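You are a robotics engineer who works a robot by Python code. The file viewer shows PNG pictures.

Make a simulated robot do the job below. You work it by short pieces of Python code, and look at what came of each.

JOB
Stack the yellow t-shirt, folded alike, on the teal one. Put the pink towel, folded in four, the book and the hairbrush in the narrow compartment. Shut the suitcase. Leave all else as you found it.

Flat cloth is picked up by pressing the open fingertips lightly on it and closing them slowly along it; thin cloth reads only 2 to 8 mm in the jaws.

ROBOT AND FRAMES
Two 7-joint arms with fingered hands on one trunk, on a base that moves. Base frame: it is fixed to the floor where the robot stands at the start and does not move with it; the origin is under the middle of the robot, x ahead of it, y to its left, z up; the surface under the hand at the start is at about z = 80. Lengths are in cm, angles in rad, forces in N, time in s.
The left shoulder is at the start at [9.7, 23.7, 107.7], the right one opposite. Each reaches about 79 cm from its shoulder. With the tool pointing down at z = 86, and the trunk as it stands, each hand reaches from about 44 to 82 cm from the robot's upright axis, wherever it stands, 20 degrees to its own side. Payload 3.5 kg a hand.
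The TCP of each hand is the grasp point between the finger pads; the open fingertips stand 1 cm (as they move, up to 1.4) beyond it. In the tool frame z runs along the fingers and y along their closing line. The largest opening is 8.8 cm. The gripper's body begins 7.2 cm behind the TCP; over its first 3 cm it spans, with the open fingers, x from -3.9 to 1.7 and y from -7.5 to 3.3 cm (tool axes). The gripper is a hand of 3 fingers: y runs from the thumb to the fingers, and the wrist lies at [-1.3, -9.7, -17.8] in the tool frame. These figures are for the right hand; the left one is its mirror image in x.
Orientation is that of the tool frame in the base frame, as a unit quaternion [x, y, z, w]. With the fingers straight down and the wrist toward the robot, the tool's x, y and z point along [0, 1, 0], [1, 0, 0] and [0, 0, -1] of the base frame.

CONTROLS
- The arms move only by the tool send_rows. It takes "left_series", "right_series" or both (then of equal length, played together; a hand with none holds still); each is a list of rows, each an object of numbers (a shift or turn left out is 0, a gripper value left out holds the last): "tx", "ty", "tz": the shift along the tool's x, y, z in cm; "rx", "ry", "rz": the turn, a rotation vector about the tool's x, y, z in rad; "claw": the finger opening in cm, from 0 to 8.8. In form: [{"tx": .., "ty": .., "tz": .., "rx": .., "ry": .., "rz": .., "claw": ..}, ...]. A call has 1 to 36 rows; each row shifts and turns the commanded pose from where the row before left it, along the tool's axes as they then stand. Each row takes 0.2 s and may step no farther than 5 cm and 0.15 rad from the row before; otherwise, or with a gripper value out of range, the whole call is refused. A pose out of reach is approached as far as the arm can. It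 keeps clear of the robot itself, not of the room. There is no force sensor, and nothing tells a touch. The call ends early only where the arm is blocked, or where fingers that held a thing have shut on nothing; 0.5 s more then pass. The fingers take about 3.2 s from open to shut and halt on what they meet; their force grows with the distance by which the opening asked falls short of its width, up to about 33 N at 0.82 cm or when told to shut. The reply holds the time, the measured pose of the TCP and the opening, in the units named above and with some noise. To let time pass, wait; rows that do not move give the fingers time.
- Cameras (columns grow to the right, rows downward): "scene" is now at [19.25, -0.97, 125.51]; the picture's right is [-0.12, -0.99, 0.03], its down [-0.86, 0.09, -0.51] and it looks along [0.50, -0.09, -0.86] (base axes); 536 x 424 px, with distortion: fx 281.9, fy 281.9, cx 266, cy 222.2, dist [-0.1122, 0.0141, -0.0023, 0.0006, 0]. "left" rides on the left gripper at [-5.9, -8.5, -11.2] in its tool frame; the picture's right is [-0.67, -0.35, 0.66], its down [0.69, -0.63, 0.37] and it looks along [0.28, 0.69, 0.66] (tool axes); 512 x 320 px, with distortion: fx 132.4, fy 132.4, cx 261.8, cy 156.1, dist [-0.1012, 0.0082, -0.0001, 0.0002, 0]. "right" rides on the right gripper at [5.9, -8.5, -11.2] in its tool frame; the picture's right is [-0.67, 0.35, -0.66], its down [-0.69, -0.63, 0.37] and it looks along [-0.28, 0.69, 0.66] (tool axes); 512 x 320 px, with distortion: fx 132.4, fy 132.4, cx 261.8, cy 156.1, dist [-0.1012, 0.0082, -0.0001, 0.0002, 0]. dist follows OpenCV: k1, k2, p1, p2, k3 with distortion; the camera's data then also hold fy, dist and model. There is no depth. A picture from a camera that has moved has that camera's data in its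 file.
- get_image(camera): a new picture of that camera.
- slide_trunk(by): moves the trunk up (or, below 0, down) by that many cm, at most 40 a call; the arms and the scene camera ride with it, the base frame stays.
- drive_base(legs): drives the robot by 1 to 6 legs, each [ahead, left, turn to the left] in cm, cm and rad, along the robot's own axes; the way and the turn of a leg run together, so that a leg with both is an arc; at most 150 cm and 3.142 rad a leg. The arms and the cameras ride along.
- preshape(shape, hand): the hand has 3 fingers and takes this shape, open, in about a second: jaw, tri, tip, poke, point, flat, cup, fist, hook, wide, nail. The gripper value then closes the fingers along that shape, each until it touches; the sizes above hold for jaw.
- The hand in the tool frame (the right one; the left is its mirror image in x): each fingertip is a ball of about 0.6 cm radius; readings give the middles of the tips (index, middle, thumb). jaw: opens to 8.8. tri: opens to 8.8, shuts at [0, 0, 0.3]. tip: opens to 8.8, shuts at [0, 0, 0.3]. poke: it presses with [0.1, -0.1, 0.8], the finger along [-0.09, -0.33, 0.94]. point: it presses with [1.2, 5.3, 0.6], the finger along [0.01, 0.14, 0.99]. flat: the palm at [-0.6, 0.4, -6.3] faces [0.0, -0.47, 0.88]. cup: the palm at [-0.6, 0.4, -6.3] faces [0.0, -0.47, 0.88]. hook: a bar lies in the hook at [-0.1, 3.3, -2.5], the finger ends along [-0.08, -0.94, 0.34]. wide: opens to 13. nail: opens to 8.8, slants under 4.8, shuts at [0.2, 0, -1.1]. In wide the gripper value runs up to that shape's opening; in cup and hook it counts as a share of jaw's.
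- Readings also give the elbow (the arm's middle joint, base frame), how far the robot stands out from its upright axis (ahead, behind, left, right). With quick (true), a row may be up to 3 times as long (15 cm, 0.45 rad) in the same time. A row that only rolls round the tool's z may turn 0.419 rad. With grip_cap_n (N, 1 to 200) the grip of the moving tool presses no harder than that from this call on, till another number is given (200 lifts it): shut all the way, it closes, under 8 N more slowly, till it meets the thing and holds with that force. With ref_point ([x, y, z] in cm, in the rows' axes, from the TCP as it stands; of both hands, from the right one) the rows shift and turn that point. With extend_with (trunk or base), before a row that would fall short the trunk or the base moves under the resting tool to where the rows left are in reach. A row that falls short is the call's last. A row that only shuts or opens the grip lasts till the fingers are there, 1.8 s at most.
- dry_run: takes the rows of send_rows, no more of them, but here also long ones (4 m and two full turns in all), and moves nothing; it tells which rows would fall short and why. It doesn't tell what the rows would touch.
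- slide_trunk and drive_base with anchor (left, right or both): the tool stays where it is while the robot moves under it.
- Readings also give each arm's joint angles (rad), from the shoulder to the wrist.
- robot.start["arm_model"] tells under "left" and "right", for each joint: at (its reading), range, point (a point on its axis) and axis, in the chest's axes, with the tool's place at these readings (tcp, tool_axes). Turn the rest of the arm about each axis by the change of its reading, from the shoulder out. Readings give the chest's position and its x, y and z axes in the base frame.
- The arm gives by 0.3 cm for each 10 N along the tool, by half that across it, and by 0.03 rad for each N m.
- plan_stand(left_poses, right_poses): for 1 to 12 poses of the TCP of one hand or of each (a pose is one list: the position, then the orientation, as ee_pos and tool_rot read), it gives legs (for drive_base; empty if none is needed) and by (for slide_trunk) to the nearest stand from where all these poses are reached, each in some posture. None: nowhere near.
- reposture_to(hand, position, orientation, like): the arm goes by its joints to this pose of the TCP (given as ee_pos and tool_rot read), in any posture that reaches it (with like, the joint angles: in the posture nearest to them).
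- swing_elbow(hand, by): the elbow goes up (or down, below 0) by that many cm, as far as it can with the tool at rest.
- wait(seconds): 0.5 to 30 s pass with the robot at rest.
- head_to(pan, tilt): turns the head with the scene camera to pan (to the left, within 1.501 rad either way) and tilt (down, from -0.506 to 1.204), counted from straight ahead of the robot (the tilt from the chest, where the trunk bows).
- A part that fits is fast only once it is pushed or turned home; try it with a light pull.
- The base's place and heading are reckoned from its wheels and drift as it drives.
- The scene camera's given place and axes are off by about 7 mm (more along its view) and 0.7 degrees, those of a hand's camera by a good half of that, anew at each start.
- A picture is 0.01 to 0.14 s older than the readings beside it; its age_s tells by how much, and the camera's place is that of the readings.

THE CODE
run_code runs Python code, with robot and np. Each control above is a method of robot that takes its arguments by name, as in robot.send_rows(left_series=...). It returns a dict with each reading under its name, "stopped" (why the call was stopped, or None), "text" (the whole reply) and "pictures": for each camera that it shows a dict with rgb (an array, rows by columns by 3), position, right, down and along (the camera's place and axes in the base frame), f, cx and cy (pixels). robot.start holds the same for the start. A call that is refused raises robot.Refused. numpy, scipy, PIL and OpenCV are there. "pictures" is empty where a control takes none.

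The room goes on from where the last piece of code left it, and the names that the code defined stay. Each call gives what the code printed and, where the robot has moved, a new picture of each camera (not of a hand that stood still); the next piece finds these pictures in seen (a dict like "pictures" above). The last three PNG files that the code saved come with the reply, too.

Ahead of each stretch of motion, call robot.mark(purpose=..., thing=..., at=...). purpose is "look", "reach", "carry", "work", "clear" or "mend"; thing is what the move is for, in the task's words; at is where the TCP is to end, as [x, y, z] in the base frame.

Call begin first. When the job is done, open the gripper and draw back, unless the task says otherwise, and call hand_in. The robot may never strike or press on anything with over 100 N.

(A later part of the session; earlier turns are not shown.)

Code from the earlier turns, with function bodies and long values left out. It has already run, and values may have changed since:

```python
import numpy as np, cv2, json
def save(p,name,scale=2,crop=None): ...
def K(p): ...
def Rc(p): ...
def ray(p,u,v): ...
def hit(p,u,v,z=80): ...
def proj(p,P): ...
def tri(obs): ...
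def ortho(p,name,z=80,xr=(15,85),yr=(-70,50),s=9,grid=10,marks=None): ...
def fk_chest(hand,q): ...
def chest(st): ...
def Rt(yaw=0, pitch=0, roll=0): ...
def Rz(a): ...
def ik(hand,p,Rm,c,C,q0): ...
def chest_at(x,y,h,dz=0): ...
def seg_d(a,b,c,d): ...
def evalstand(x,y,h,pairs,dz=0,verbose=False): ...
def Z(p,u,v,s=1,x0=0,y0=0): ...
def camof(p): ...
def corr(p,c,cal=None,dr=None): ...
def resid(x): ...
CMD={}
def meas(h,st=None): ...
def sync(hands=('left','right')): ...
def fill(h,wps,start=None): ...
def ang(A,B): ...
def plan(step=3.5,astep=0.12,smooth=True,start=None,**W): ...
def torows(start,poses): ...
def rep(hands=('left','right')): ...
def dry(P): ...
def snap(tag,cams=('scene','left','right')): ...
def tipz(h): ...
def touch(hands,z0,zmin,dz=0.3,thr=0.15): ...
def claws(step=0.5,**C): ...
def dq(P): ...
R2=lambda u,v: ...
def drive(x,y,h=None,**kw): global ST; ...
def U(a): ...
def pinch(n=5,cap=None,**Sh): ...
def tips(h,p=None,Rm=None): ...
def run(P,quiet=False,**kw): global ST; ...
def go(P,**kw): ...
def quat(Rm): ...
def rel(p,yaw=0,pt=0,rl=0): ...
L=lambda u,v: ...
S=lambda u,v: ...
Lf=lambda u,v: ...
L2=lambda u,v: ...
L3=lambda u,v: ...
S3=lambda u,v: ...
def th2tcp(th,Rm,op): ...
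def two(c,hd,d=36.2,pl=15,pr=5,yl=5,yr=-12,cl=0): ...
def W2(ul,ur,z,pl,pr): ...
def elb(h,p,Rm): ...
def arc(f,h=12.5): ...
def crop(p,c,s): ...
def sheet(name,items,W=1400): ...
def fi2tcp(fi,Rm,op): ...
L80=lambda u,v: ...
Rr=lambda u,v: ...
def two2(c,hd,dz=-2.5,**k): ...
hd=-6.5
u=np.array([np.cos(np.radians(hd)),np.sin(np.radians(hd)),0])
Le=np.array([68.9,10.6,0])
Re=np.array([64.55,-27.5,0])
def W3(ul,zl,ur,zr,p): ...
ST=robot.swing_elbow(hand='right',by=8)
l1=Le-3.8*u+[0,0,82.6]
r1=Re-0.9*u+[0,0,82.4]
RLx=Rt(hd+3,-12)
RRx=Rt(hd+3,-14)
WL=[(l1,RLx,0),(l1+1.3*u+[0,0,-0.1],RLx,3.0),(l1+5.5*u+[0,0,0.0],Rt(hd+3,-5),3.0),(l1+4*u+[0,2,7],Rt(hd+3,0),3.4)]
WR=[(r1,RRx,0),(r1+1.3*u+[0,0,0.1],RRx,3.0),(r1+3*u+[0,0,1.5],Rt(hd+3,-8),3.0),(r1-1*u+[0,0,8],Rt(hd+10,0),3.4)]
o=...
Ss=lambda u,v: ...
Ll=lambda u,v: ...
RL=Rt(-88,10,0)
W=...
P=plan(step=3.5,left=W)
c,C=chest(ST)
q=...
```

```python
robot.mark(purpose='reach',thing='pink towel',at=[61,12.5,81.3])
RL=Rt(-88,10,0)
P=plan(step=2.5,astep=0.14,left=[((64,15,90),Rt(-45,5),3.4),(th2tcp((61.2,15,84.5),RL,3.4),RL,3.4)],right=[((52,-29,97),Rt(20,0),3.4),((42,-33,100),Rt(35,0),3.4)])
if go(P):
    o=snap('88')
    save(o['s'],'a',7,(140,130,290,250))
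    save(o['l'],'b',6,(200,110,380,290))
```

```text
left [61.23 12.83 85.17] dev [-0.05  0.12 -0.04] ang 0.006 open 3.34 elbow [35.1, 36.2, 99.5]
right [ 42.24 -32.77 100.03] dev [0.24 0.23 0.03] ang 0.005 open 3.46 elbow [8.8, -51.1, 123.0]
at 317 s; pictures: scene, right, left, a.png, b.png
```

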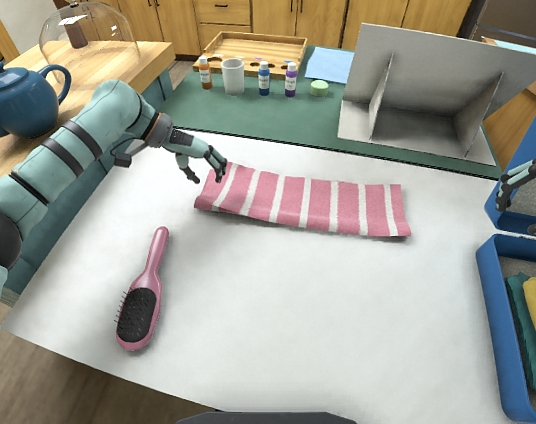

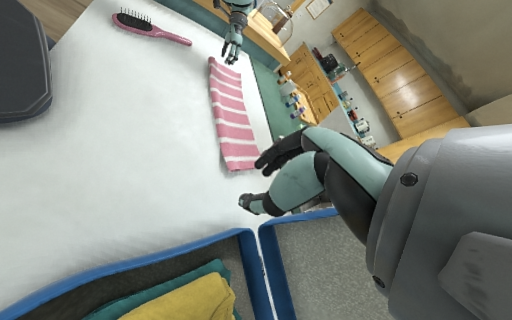

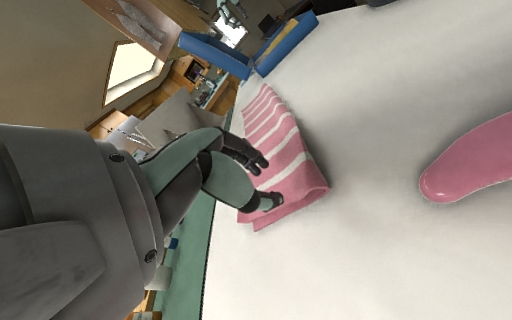

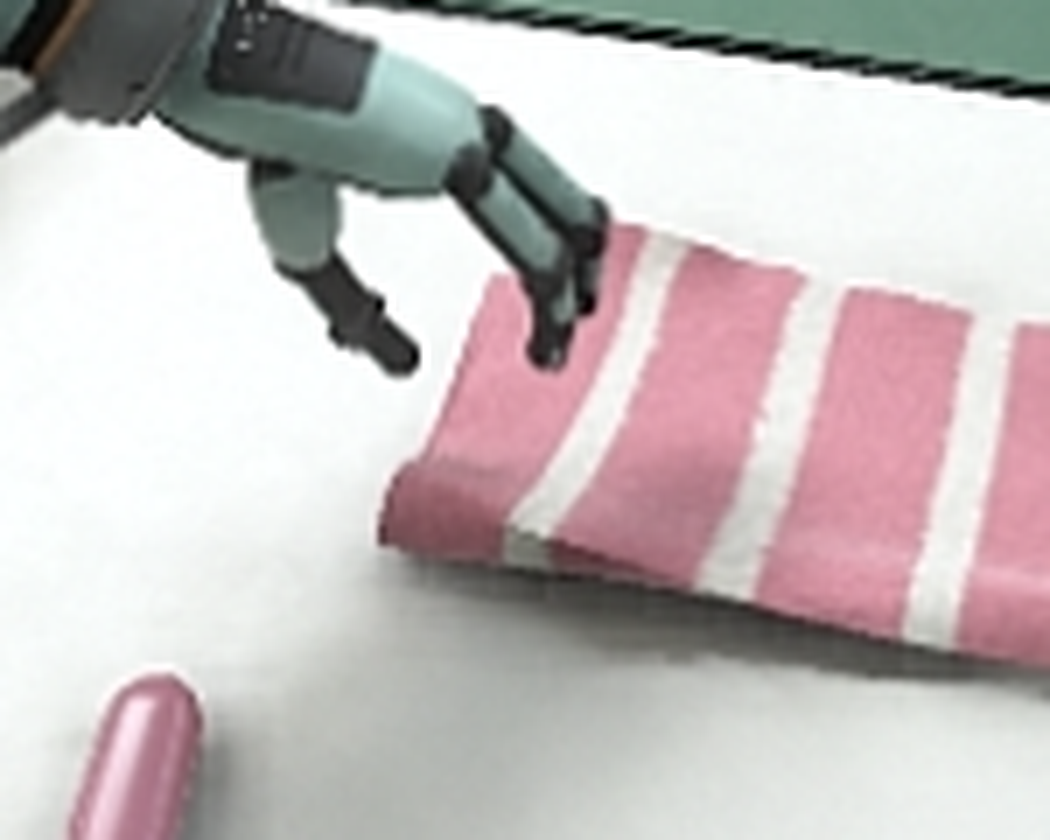

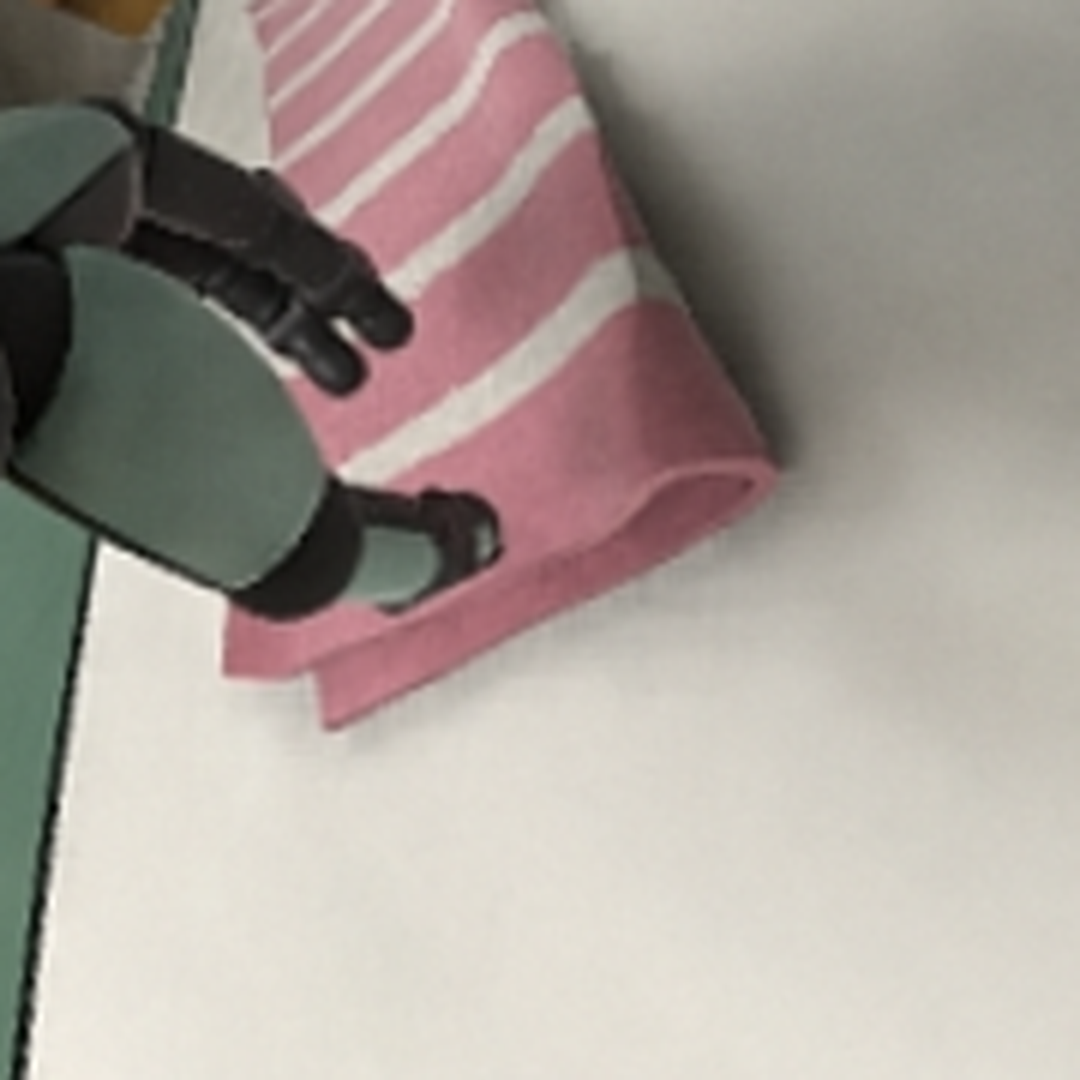

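```python
Ll=lambda u,v:Z(o['l'],u,v,6,200,110)
for q_ in [(330,728),(560,612),(700,542)]: print('lower',hit(*Ll(*q_),80.6))
for q_ in [(400,630),(560,555),(610,535)]: print('upper',hit(*Ll(*q_),81.2))
e=hit(*Ll(590,597),80.6);print(e)
RL=Rt(-90,8,0)
tq=np.array([61.3,e[1]-0.05,80.75])
P=plan(step=1.2,left=[(th2tcp(tq,RL,3.4),RL,3.4)])
run(P)
print(np.round(tips('left',*meas('left')),2))
o=snap('89')
save(o['l'],'b',6,(200,110,380,290))
```

```text
lower [68.65677429 14.56018979 80.6       ]
lower [61.81768405 15.39459985 80.6       ]
lower [58.59861113 15.87906738 80.6       ]
upper [65.40802011 13.88532066 81.2       ]
upper [61.0335054  14.71525318 81.2       ]
upper [59.89448296 15.0120764  81.2       ]
[61.08096407 15.49998277 80.6       ]
left [61.26 13.23 81.43] dev [-0.04  0.1   0.05] ang 0.005 open 3.36 elbow [35.2, 35.0, 98.1]
[[60.77 10.83 81.48]
 [62.06 10.9  81.54]
 [61.3  15.45 80.95]]
at 318 s; pictures: scene, left, b.png
```

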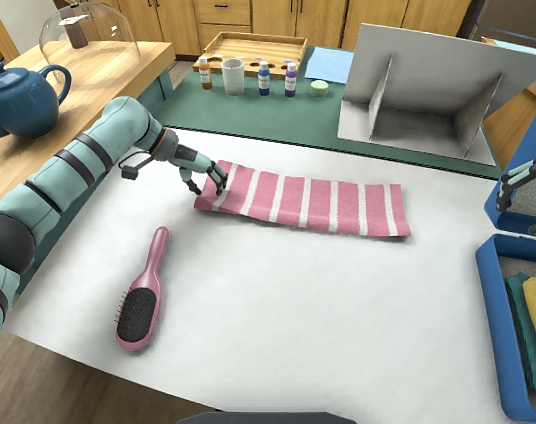

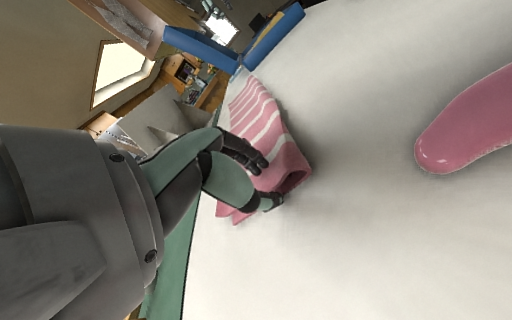

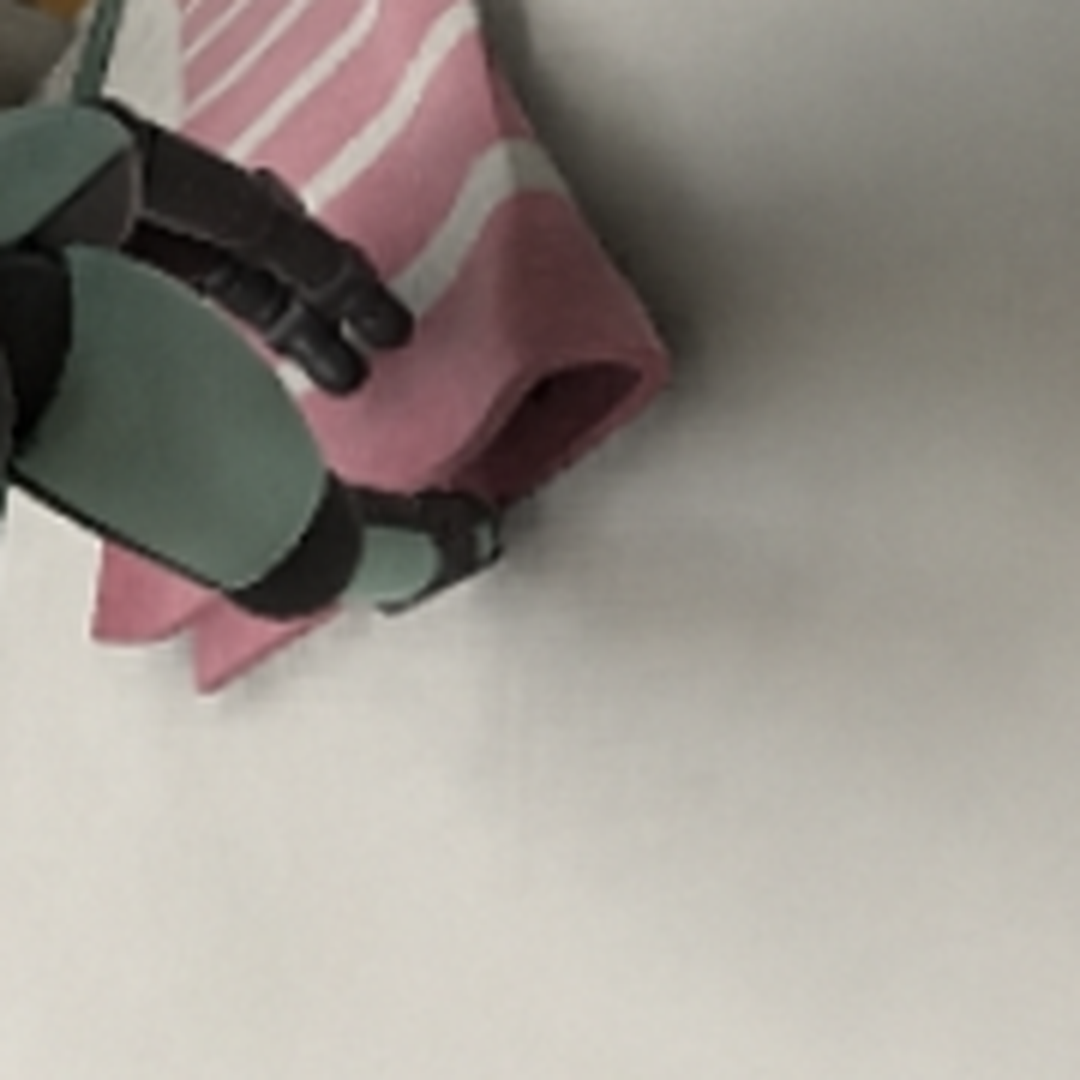

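```python
robot.mark(purpose='work',thing='pink towel',at=[56.5,-25.5,83])
p0=CMD['left'][0].copy()
P={'left':[(p0+[0,0,-0.3],RL,3.4)]};n=8
for i in range(1,n+1):
    f=i/n;P['left'].append((p0+[0,-0.4*f,-0.3-0.3*f],RL,3.4*(1-f)))
P['left']+=[P['left'][-1]]*3
run(P,grip_cap_n=20)
print(ST['left_fingertips'])
P=plan(step=1.1,left=[(p0+[0,-1.5,4.5],RL,0)])
run(P)
o=snap('90')
save(o['l'],'b',6,(200,110,380,290))
save(o['s'],'a',7,(140,130,290,250))
```

```text
left [61.22 12.89 81.24] dev [-0.08  0.16  0.46] ang 0.006 open 0.98 elbow [35.3, 34.8, 97.9]
[[-0.38, 1.06, 0.28], [0.93, 1.07, 0.19], [-0.02, -0.58, 0.12]]
left [61.3  11.73 85.94] dev [0.   0.1  0.06] ang 0.003 open 0.71 elbow [35.9, 35.2, 100.5]
at 323 s; pictures: scene, left, b.png, a.png
```

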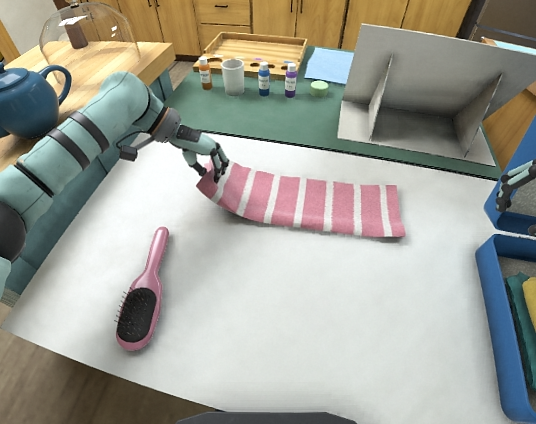

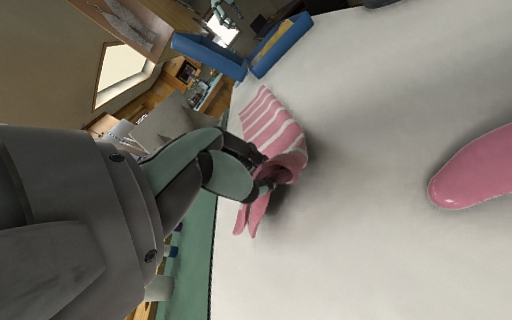

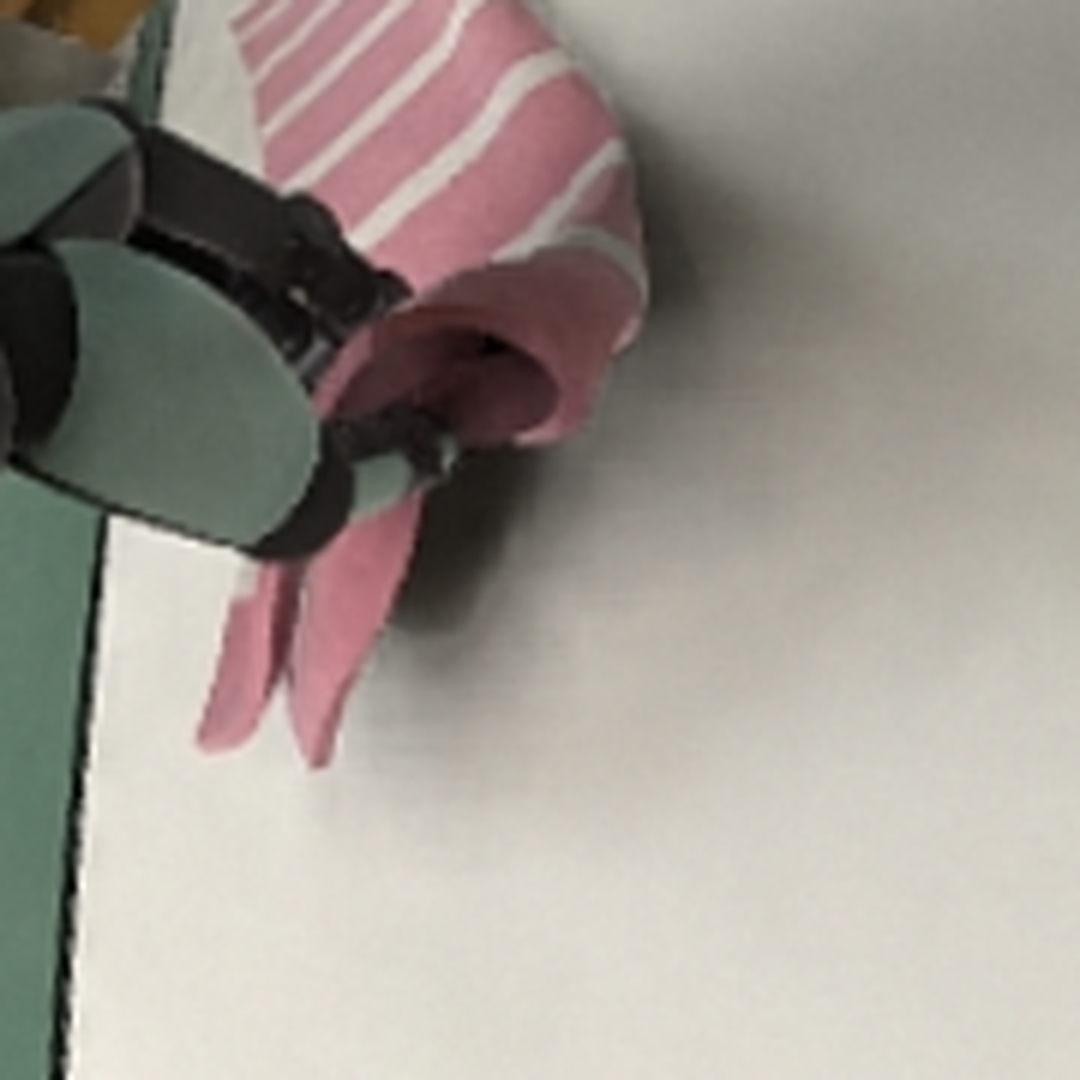

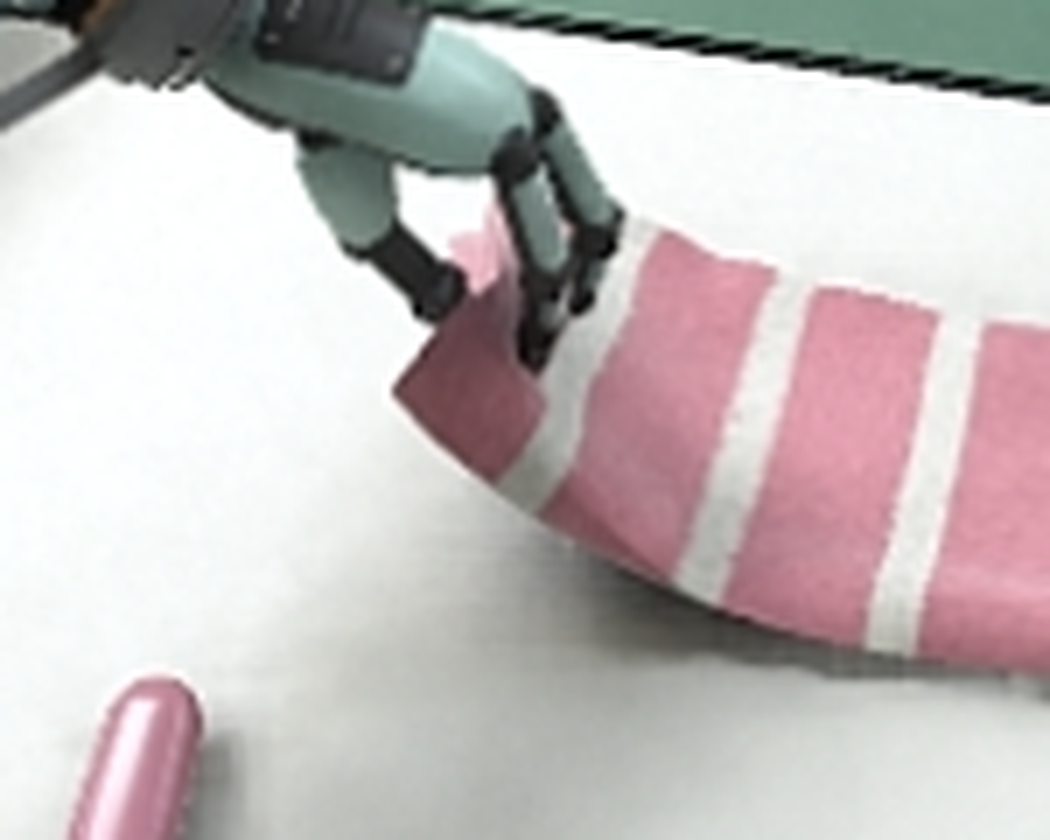

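```python
W=[((60.5,6,93.5),Rt(-90,5,3),0),((58.8,-6,97),Rt(-92,0,6),0),((57.2,-17,92),Rt(-94,-5,8),0),((56.5,-22.3,86),Rt(-95,-10,10),0)]
P=plan(step=2.2,left=W)
if go(P):
    o=snap('91')
    save(o['s'],'a',6,(260,130,440,270))
    save(o['r'],'b',8,(180,80,290,190))
    save(o['l'],'c',3,(200,60,512,320))
```

```text
NOT RUN: left hand would fall short: row 20 (row 20: the arm would meet the robot's body; short by 0.8 cm and 0.017 rad; the last pose is in reach with the trunk moved by -15.0 cm; with extend_with the robot looks for a place from which the rows are in reach)
at 323 s; pictures: scene
```

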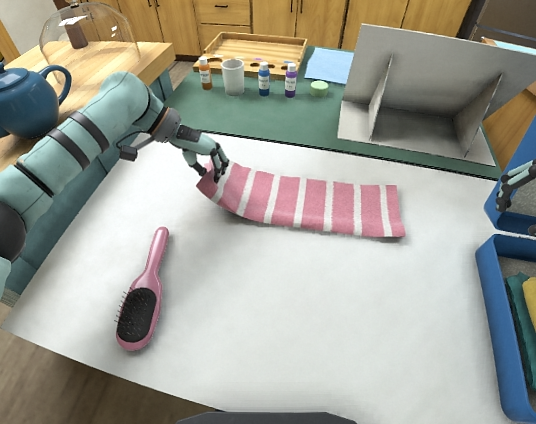

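```python
drive(-1.6,-13.5,0.0,anchor='left')
CMD['left']=(CMD['left'][0],CMD['left'][1],0.0)
rep()
W=[((60.5,6,93.5),Rt(-90,5,2),0),((58.8,-6,97),Rt(-92,0,3),0),((57.2,-17,92),Rt(-94,-6,4),0),((56.5,-22.3,86),Rt(-95,-14,4),0)]
P=plan(step=2.2,left=W)
if go(P):
    o=snap('91')
    save(o['s'],'a',6,(200,130,380,270))
    save(o['r'],'b',6,(150,60,310,220))
    save(o['l'],'c',3,(200,60,512,320))
```

```text
None [-1.42, -13.92, -0.002]
left [61.43 11.9  85.84] dev [0. 0. 0.] ang 0.000 open 0.7 elbow [33.6, 25.6, 101.6]
right [ 38.74 -46.36 100.08] dev [0. 0. 0.] ang 0.000 open 3.46 elbow [4.6, -63.3, 123.0]
left [ 56.4  -22.37  85.98] dev [-0.1  -0.07 -0.02] ang 0.003 open 0.34 elbow [38.5, 5.3, 104.7]
at 331 s; pictures: scene, right, left, a.png, b.png, c.png
```

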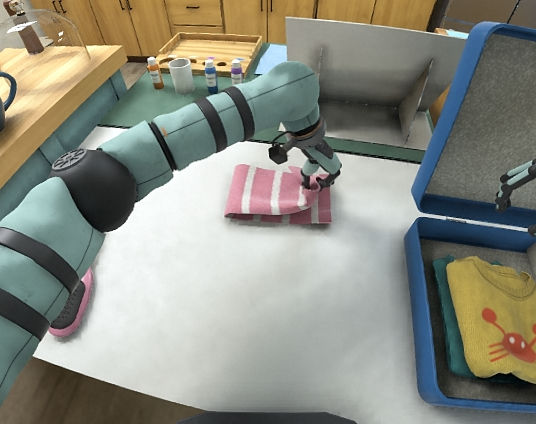

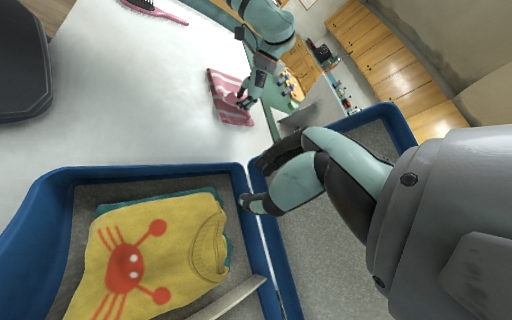

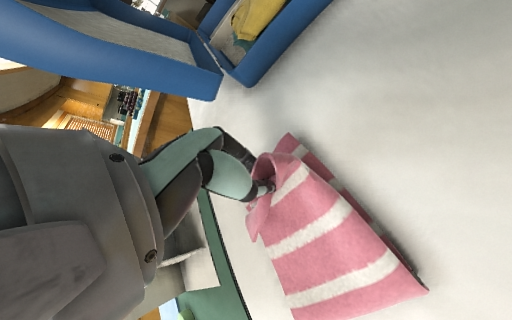

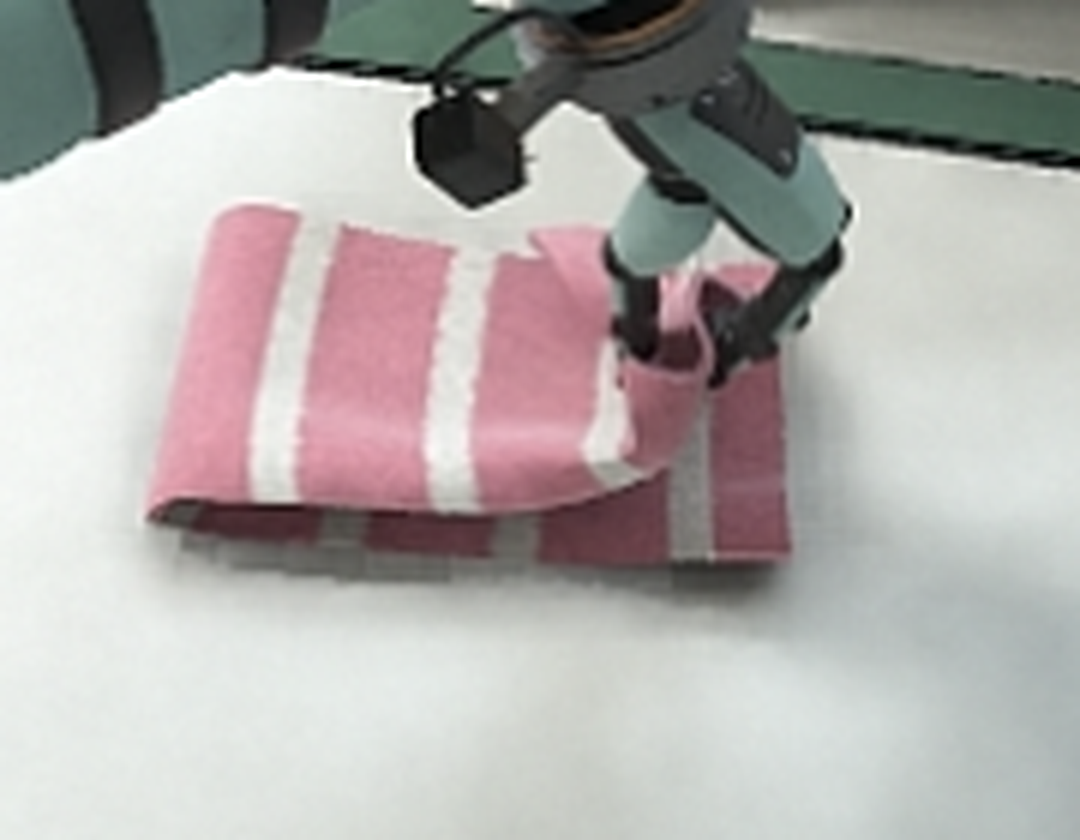

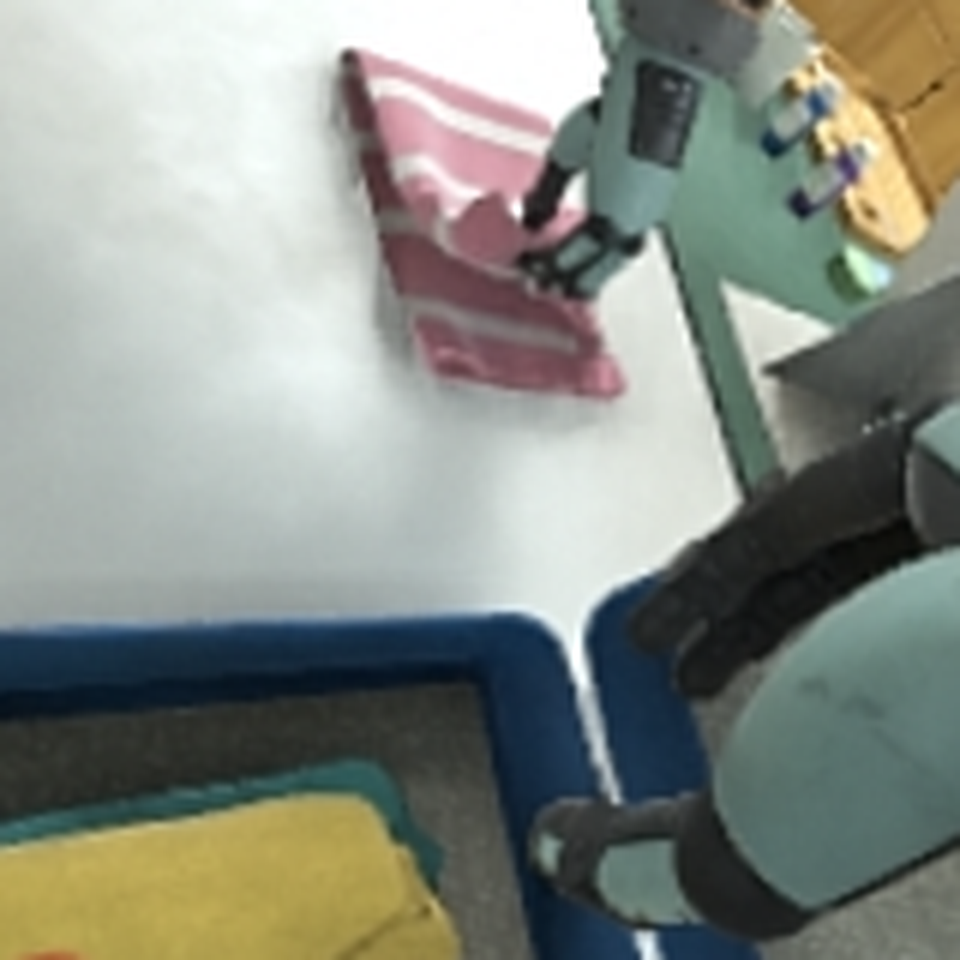

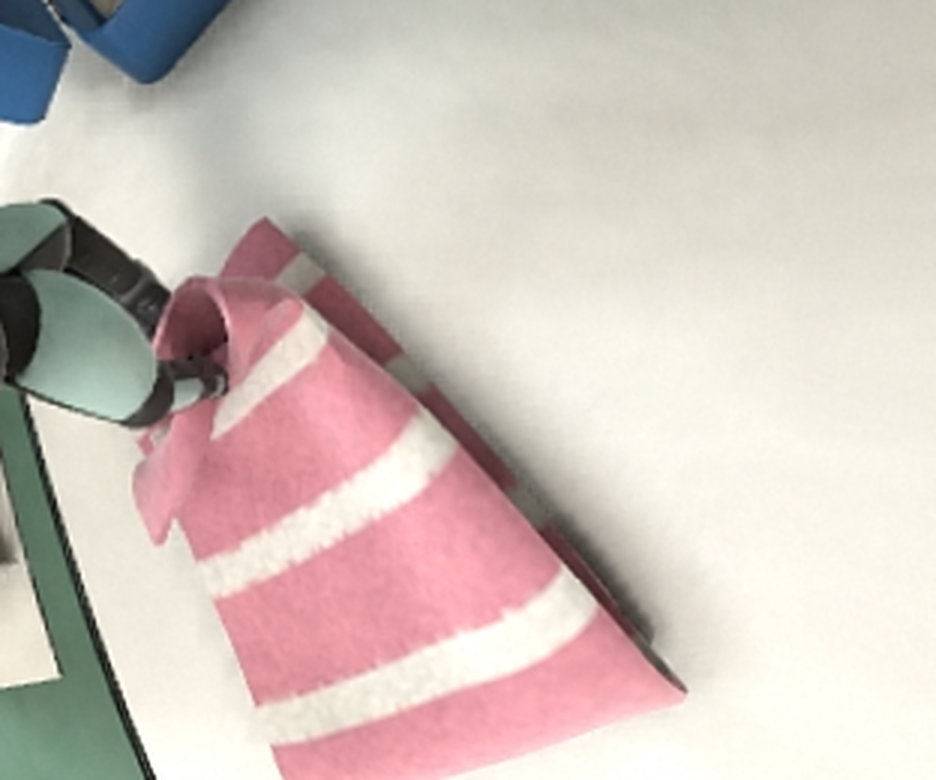

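```python
robot.mark(purpose='work',thing='pink towel',at=[56.3,-28,83])
Rq=Rt(-95,-15,4);p0=np.array([56.3,-23.3,83.2])
W=[(p0,Rq,0),(p0+[0,-1.2,0],Rq,3.2),(p0+[0.3,-6.0,0.2],Rt(-95,-8,4),3.2),(p0+[1.5,-2,8],Rt(-92,0,2),3.4)]
P=plan(step=[1.0,0.22,1.0,2.2],smooth=False,left=W)
if go(P):
    o=snap('92')
    save(o['s'],'a',6,(200,130,380,270))
    save(o['r'],'b',8,(180,60,290,160))
    save(o['l'],'c',3,(200,60,512,320))
```

```text
left [ 57.83 -25.35  91.24] dev [ 0.03 -0.05  0.04] ang 0.002 open 3.4 elbow [38.5, 4.9, 105.7]
at 335 s; pictures: scene, left, a.png, b.png, c.png
```

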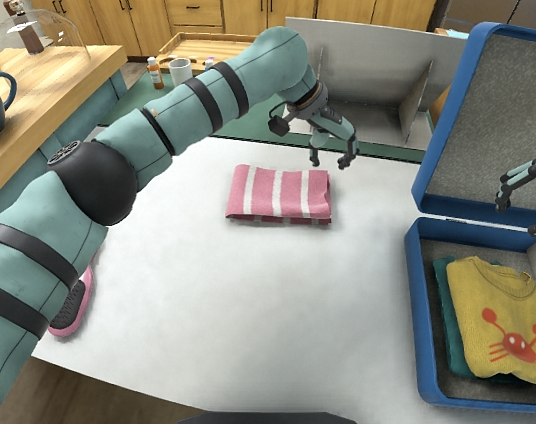

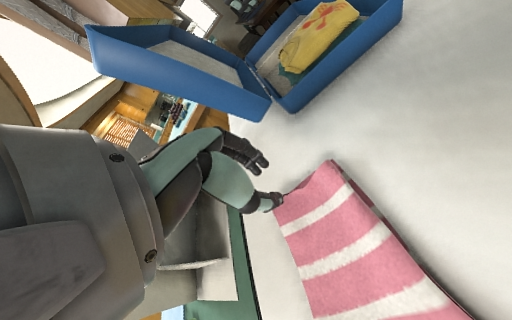

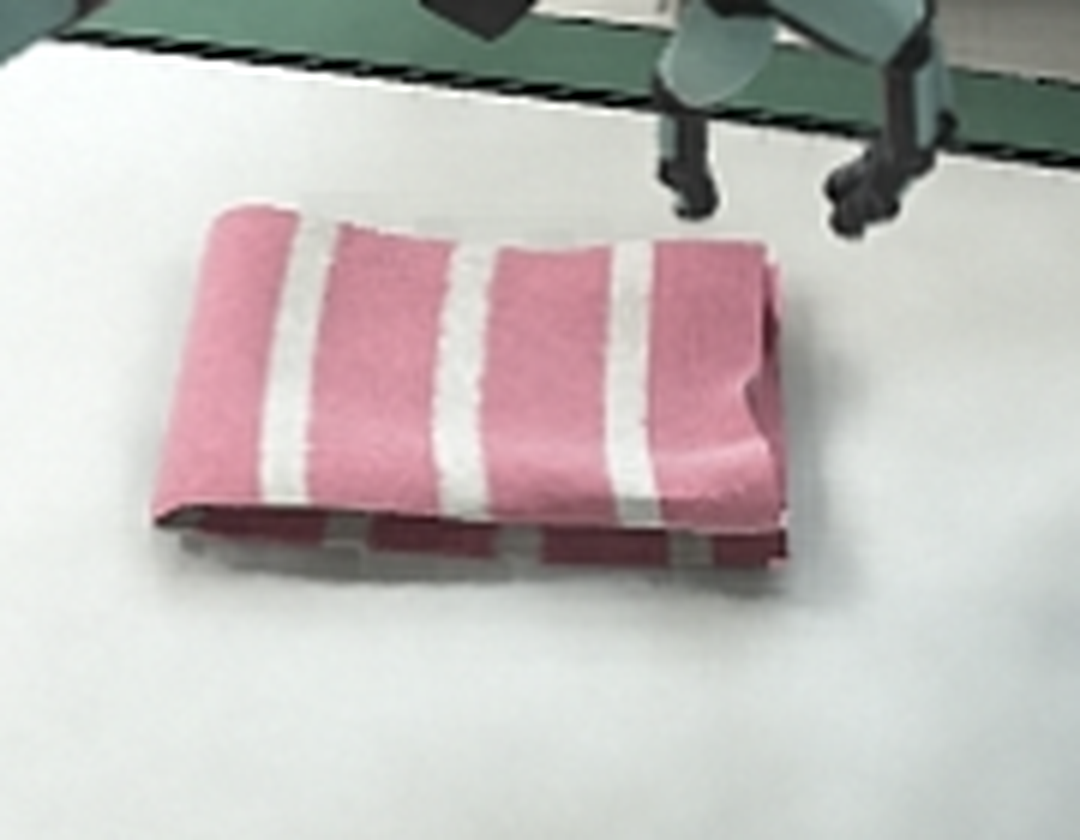

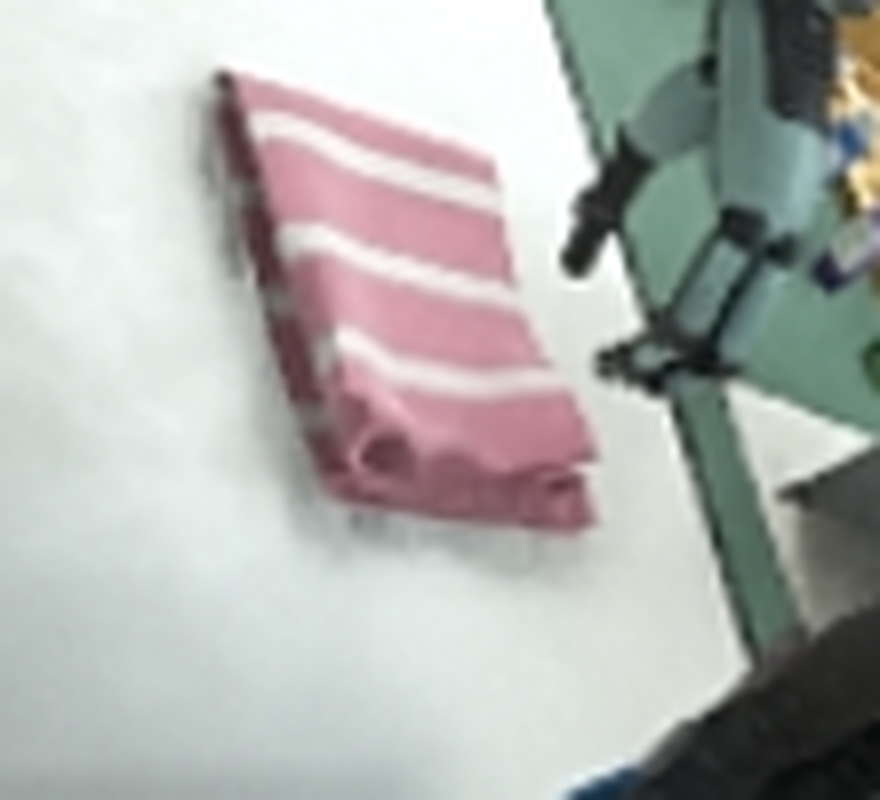

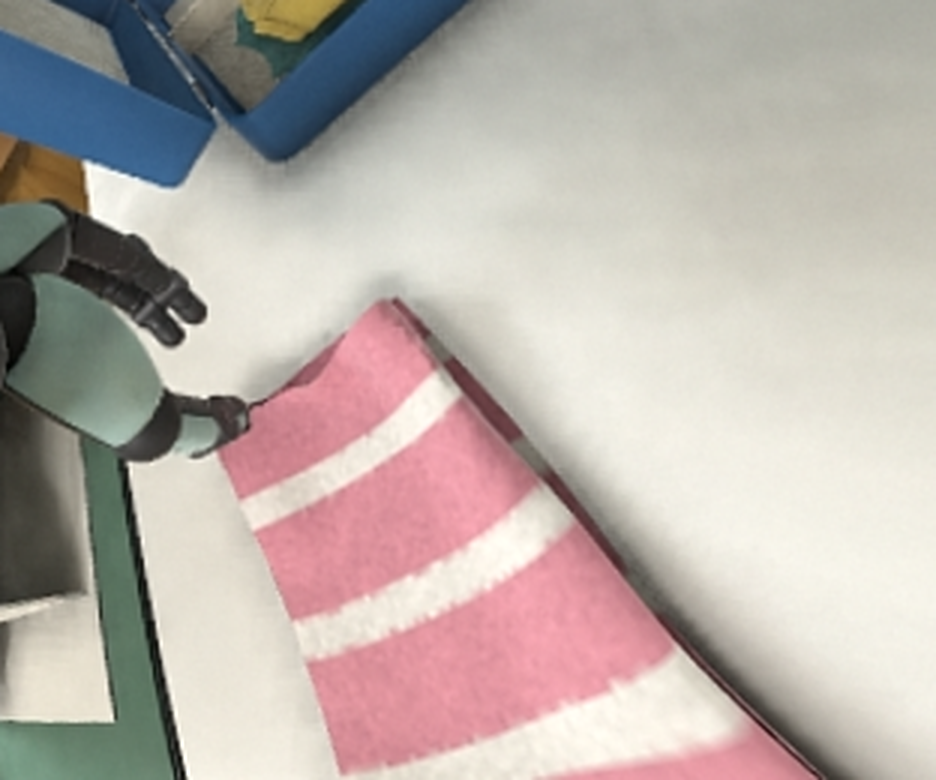

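```python
Ss=lambda u,v:Z(o['s'],u,v,6,200,130);Rr=lambda u,v:Z(o['r'],u,v,8,180,60);Ll=lambda u,v:Z(o['l'],u,v,3,200,60)
print('fold near',tri([Ss(152,520),Rr(220,75)]))
print('fold far',tri([Ss(225,210),Rr(493,160)]))
print('end near top',tri([Ss(780,520),Rr(350,460),Ll(385,300)]))
print('end far top',tri([Ss(765,243),Rr(598,462)]))
ortho(o['s'],'a',82,(42,72),(-35,5),22,5)
```

```text
fold near (array([53.06409848, -5.41595441, 81.1216478 ]), [0.0, 0.0])
fold far (array([67.12367343, -7.08934332, 82.30341147]), [0.2, 0.1])
end near top (array([ 51.56578155, -26.25590598,  82.69162055]), [1.4, 0.6, 1.1])
end far top (array([ 63.02698577, -26.87212225,  84.31132162]), [0.5, 0.3])
at 335 s; pictures: a.png
```

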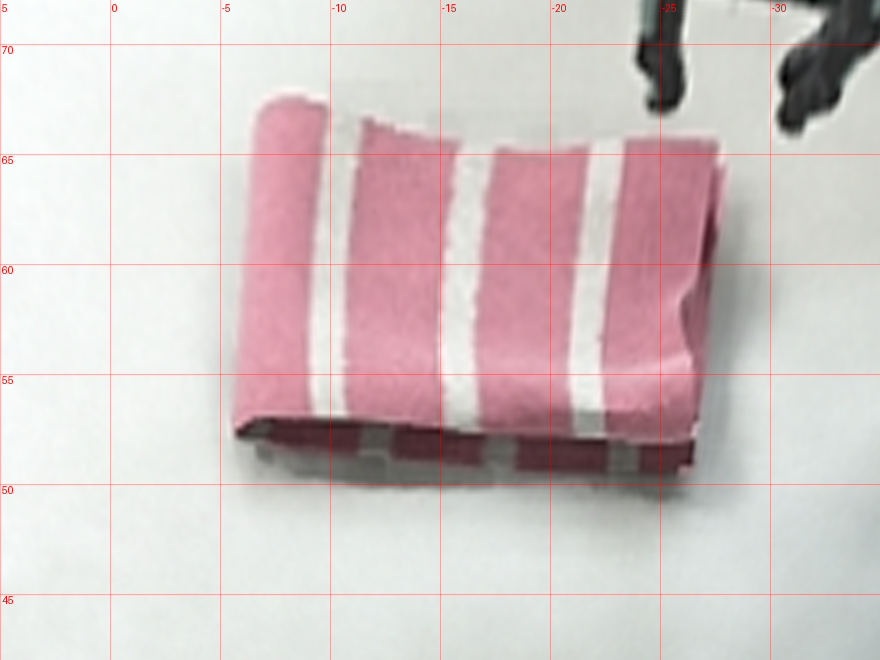

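```python
robot.mark(purpose='reach',thing='pink towel',at=[59.2,-9,82])
Rg=Rt(-92,20)
t0=np.array([59.5,-3.9,80.8])
P=plan(step=[3,2.5,1.2],left=[(th2tcp(t0+[0,-4,8],Rt(-92,12),5.6),Rt(-92,12),5.6),(th2tcp(t0+[0,0,3],Rg,6.2),Rg,6.2),(th2tcp(t0,Rg,6.2),Rg,6.2)])
if go(P):
    o=snap('93')
    print(np.round(tips('left',*meas('left')),2))
    save(o['s'],'a',6,(180,130,360,270))
    save(o['l'],'b',5,(170,90,370,280))
```

```text
left [59.39 -7.33 82.32] dev [ 0.01  0.02 -0.05] ang 0.003 open 6.08 elbow [34.5, 19.2, 95.4]
[[ 58.67 -10.82  83.32]
 [ 60.17 -11.03  83.25]
 [ 59.56  -3.85  80.89]]
at 338 s; pictures: scene, left, a.png, b.png
```

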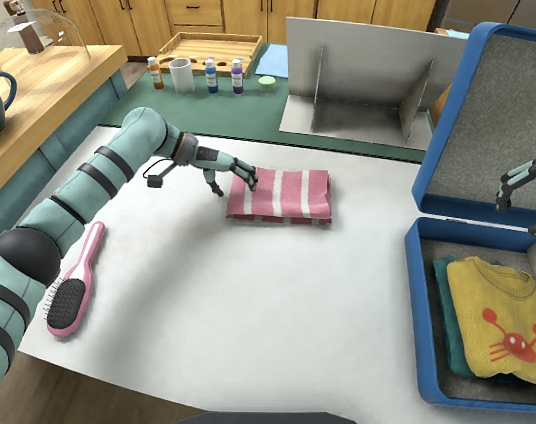

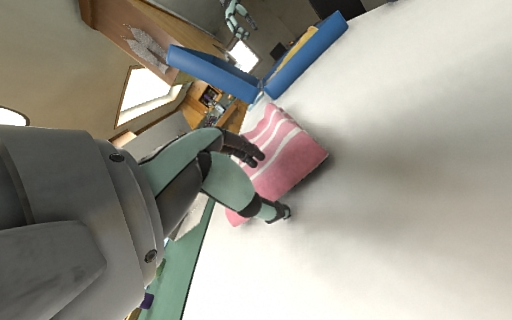

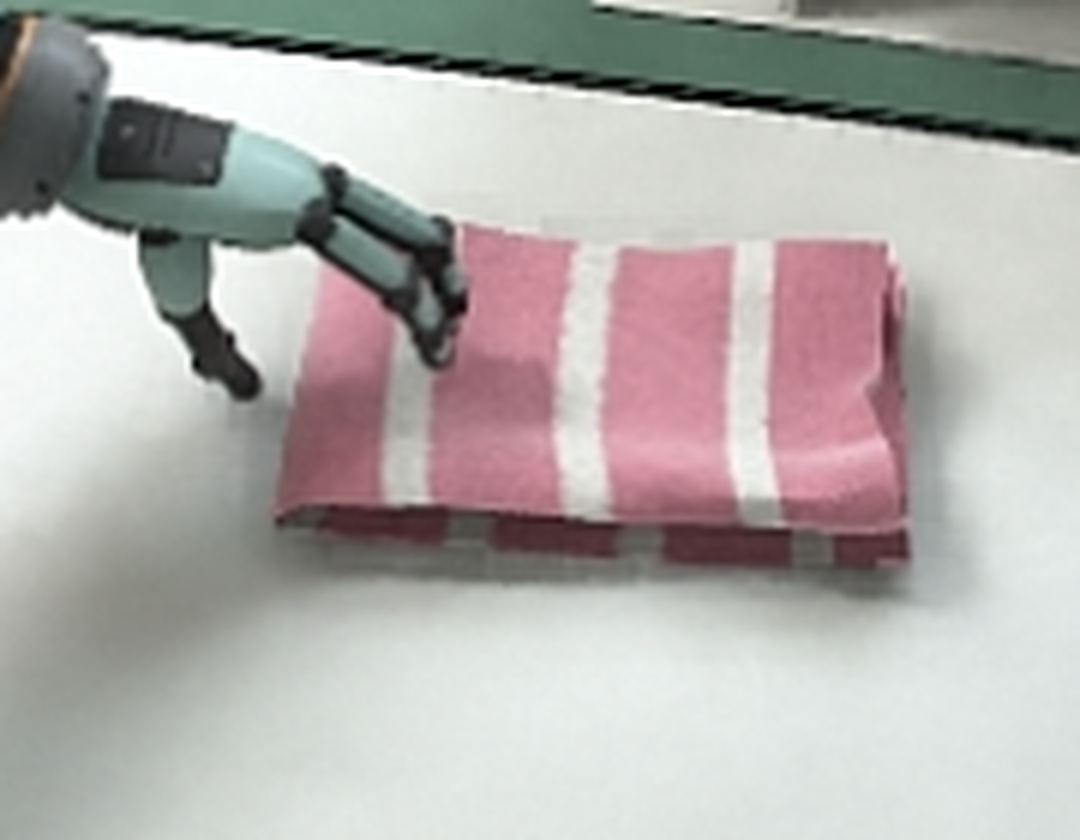

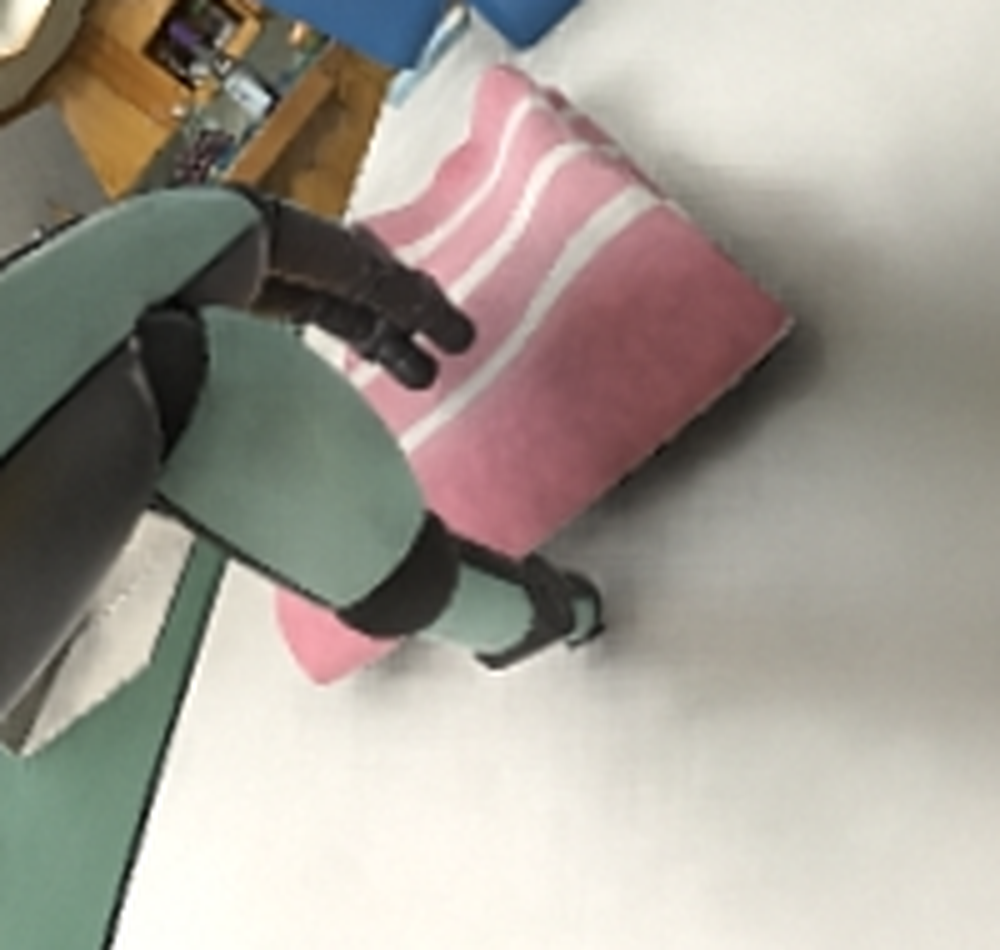

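```python
robot.mark(purpose='carry',thing='pink towel',at=[59,-12,90])
a=np.array([np.cos(np.radians(-92)),np.sin(np.radians(-92)),0])
P={'left':[]};n=11
for i in range(1,n+1):
    f=i/n;op=6.2*(1-f)
    th=t0+a*5.2*min(1,f*1.15)+np.array([0,0,-0.1+0.35*f])
    P['left'].append((th2tcp(th,Rg,op),Rg,op))
P['left']+=[P['left'][-1]]*3
run(P,grip_cap_n=20)
print(ST['left_fingertips'])
P=plan(step=1.3,left=[(CMD['left'][0]+a*1.5+[0,0,7],Rg,0)])
run(P)
o=snap('94')
save(o['s'],'a',6,(180,110,360,260))
save(o['l'],'b',5,(170,90,370,280))
save(o['r'],'c',8,(170,50,290,160))
```

```text
left [59.25 -9.74 81.82] dev [-0.05 -0.11  0.26] ang 0.004 open 0.8 elbow [34.8, 17.7, 95.1]
[[-0.15, 0.88, 0.31], [0.87, 0.84, 0.28], [0.02, -1.06, 0.07]]
left [ 59.22 -11.21  88.58] dev [-0.03 -0.08  0.02] ang 0.004 open 0.61 elbow [36.0, 18.1, 98.1]
at 343 s; pictures: scene, left, a.png, b.png, c.png
```

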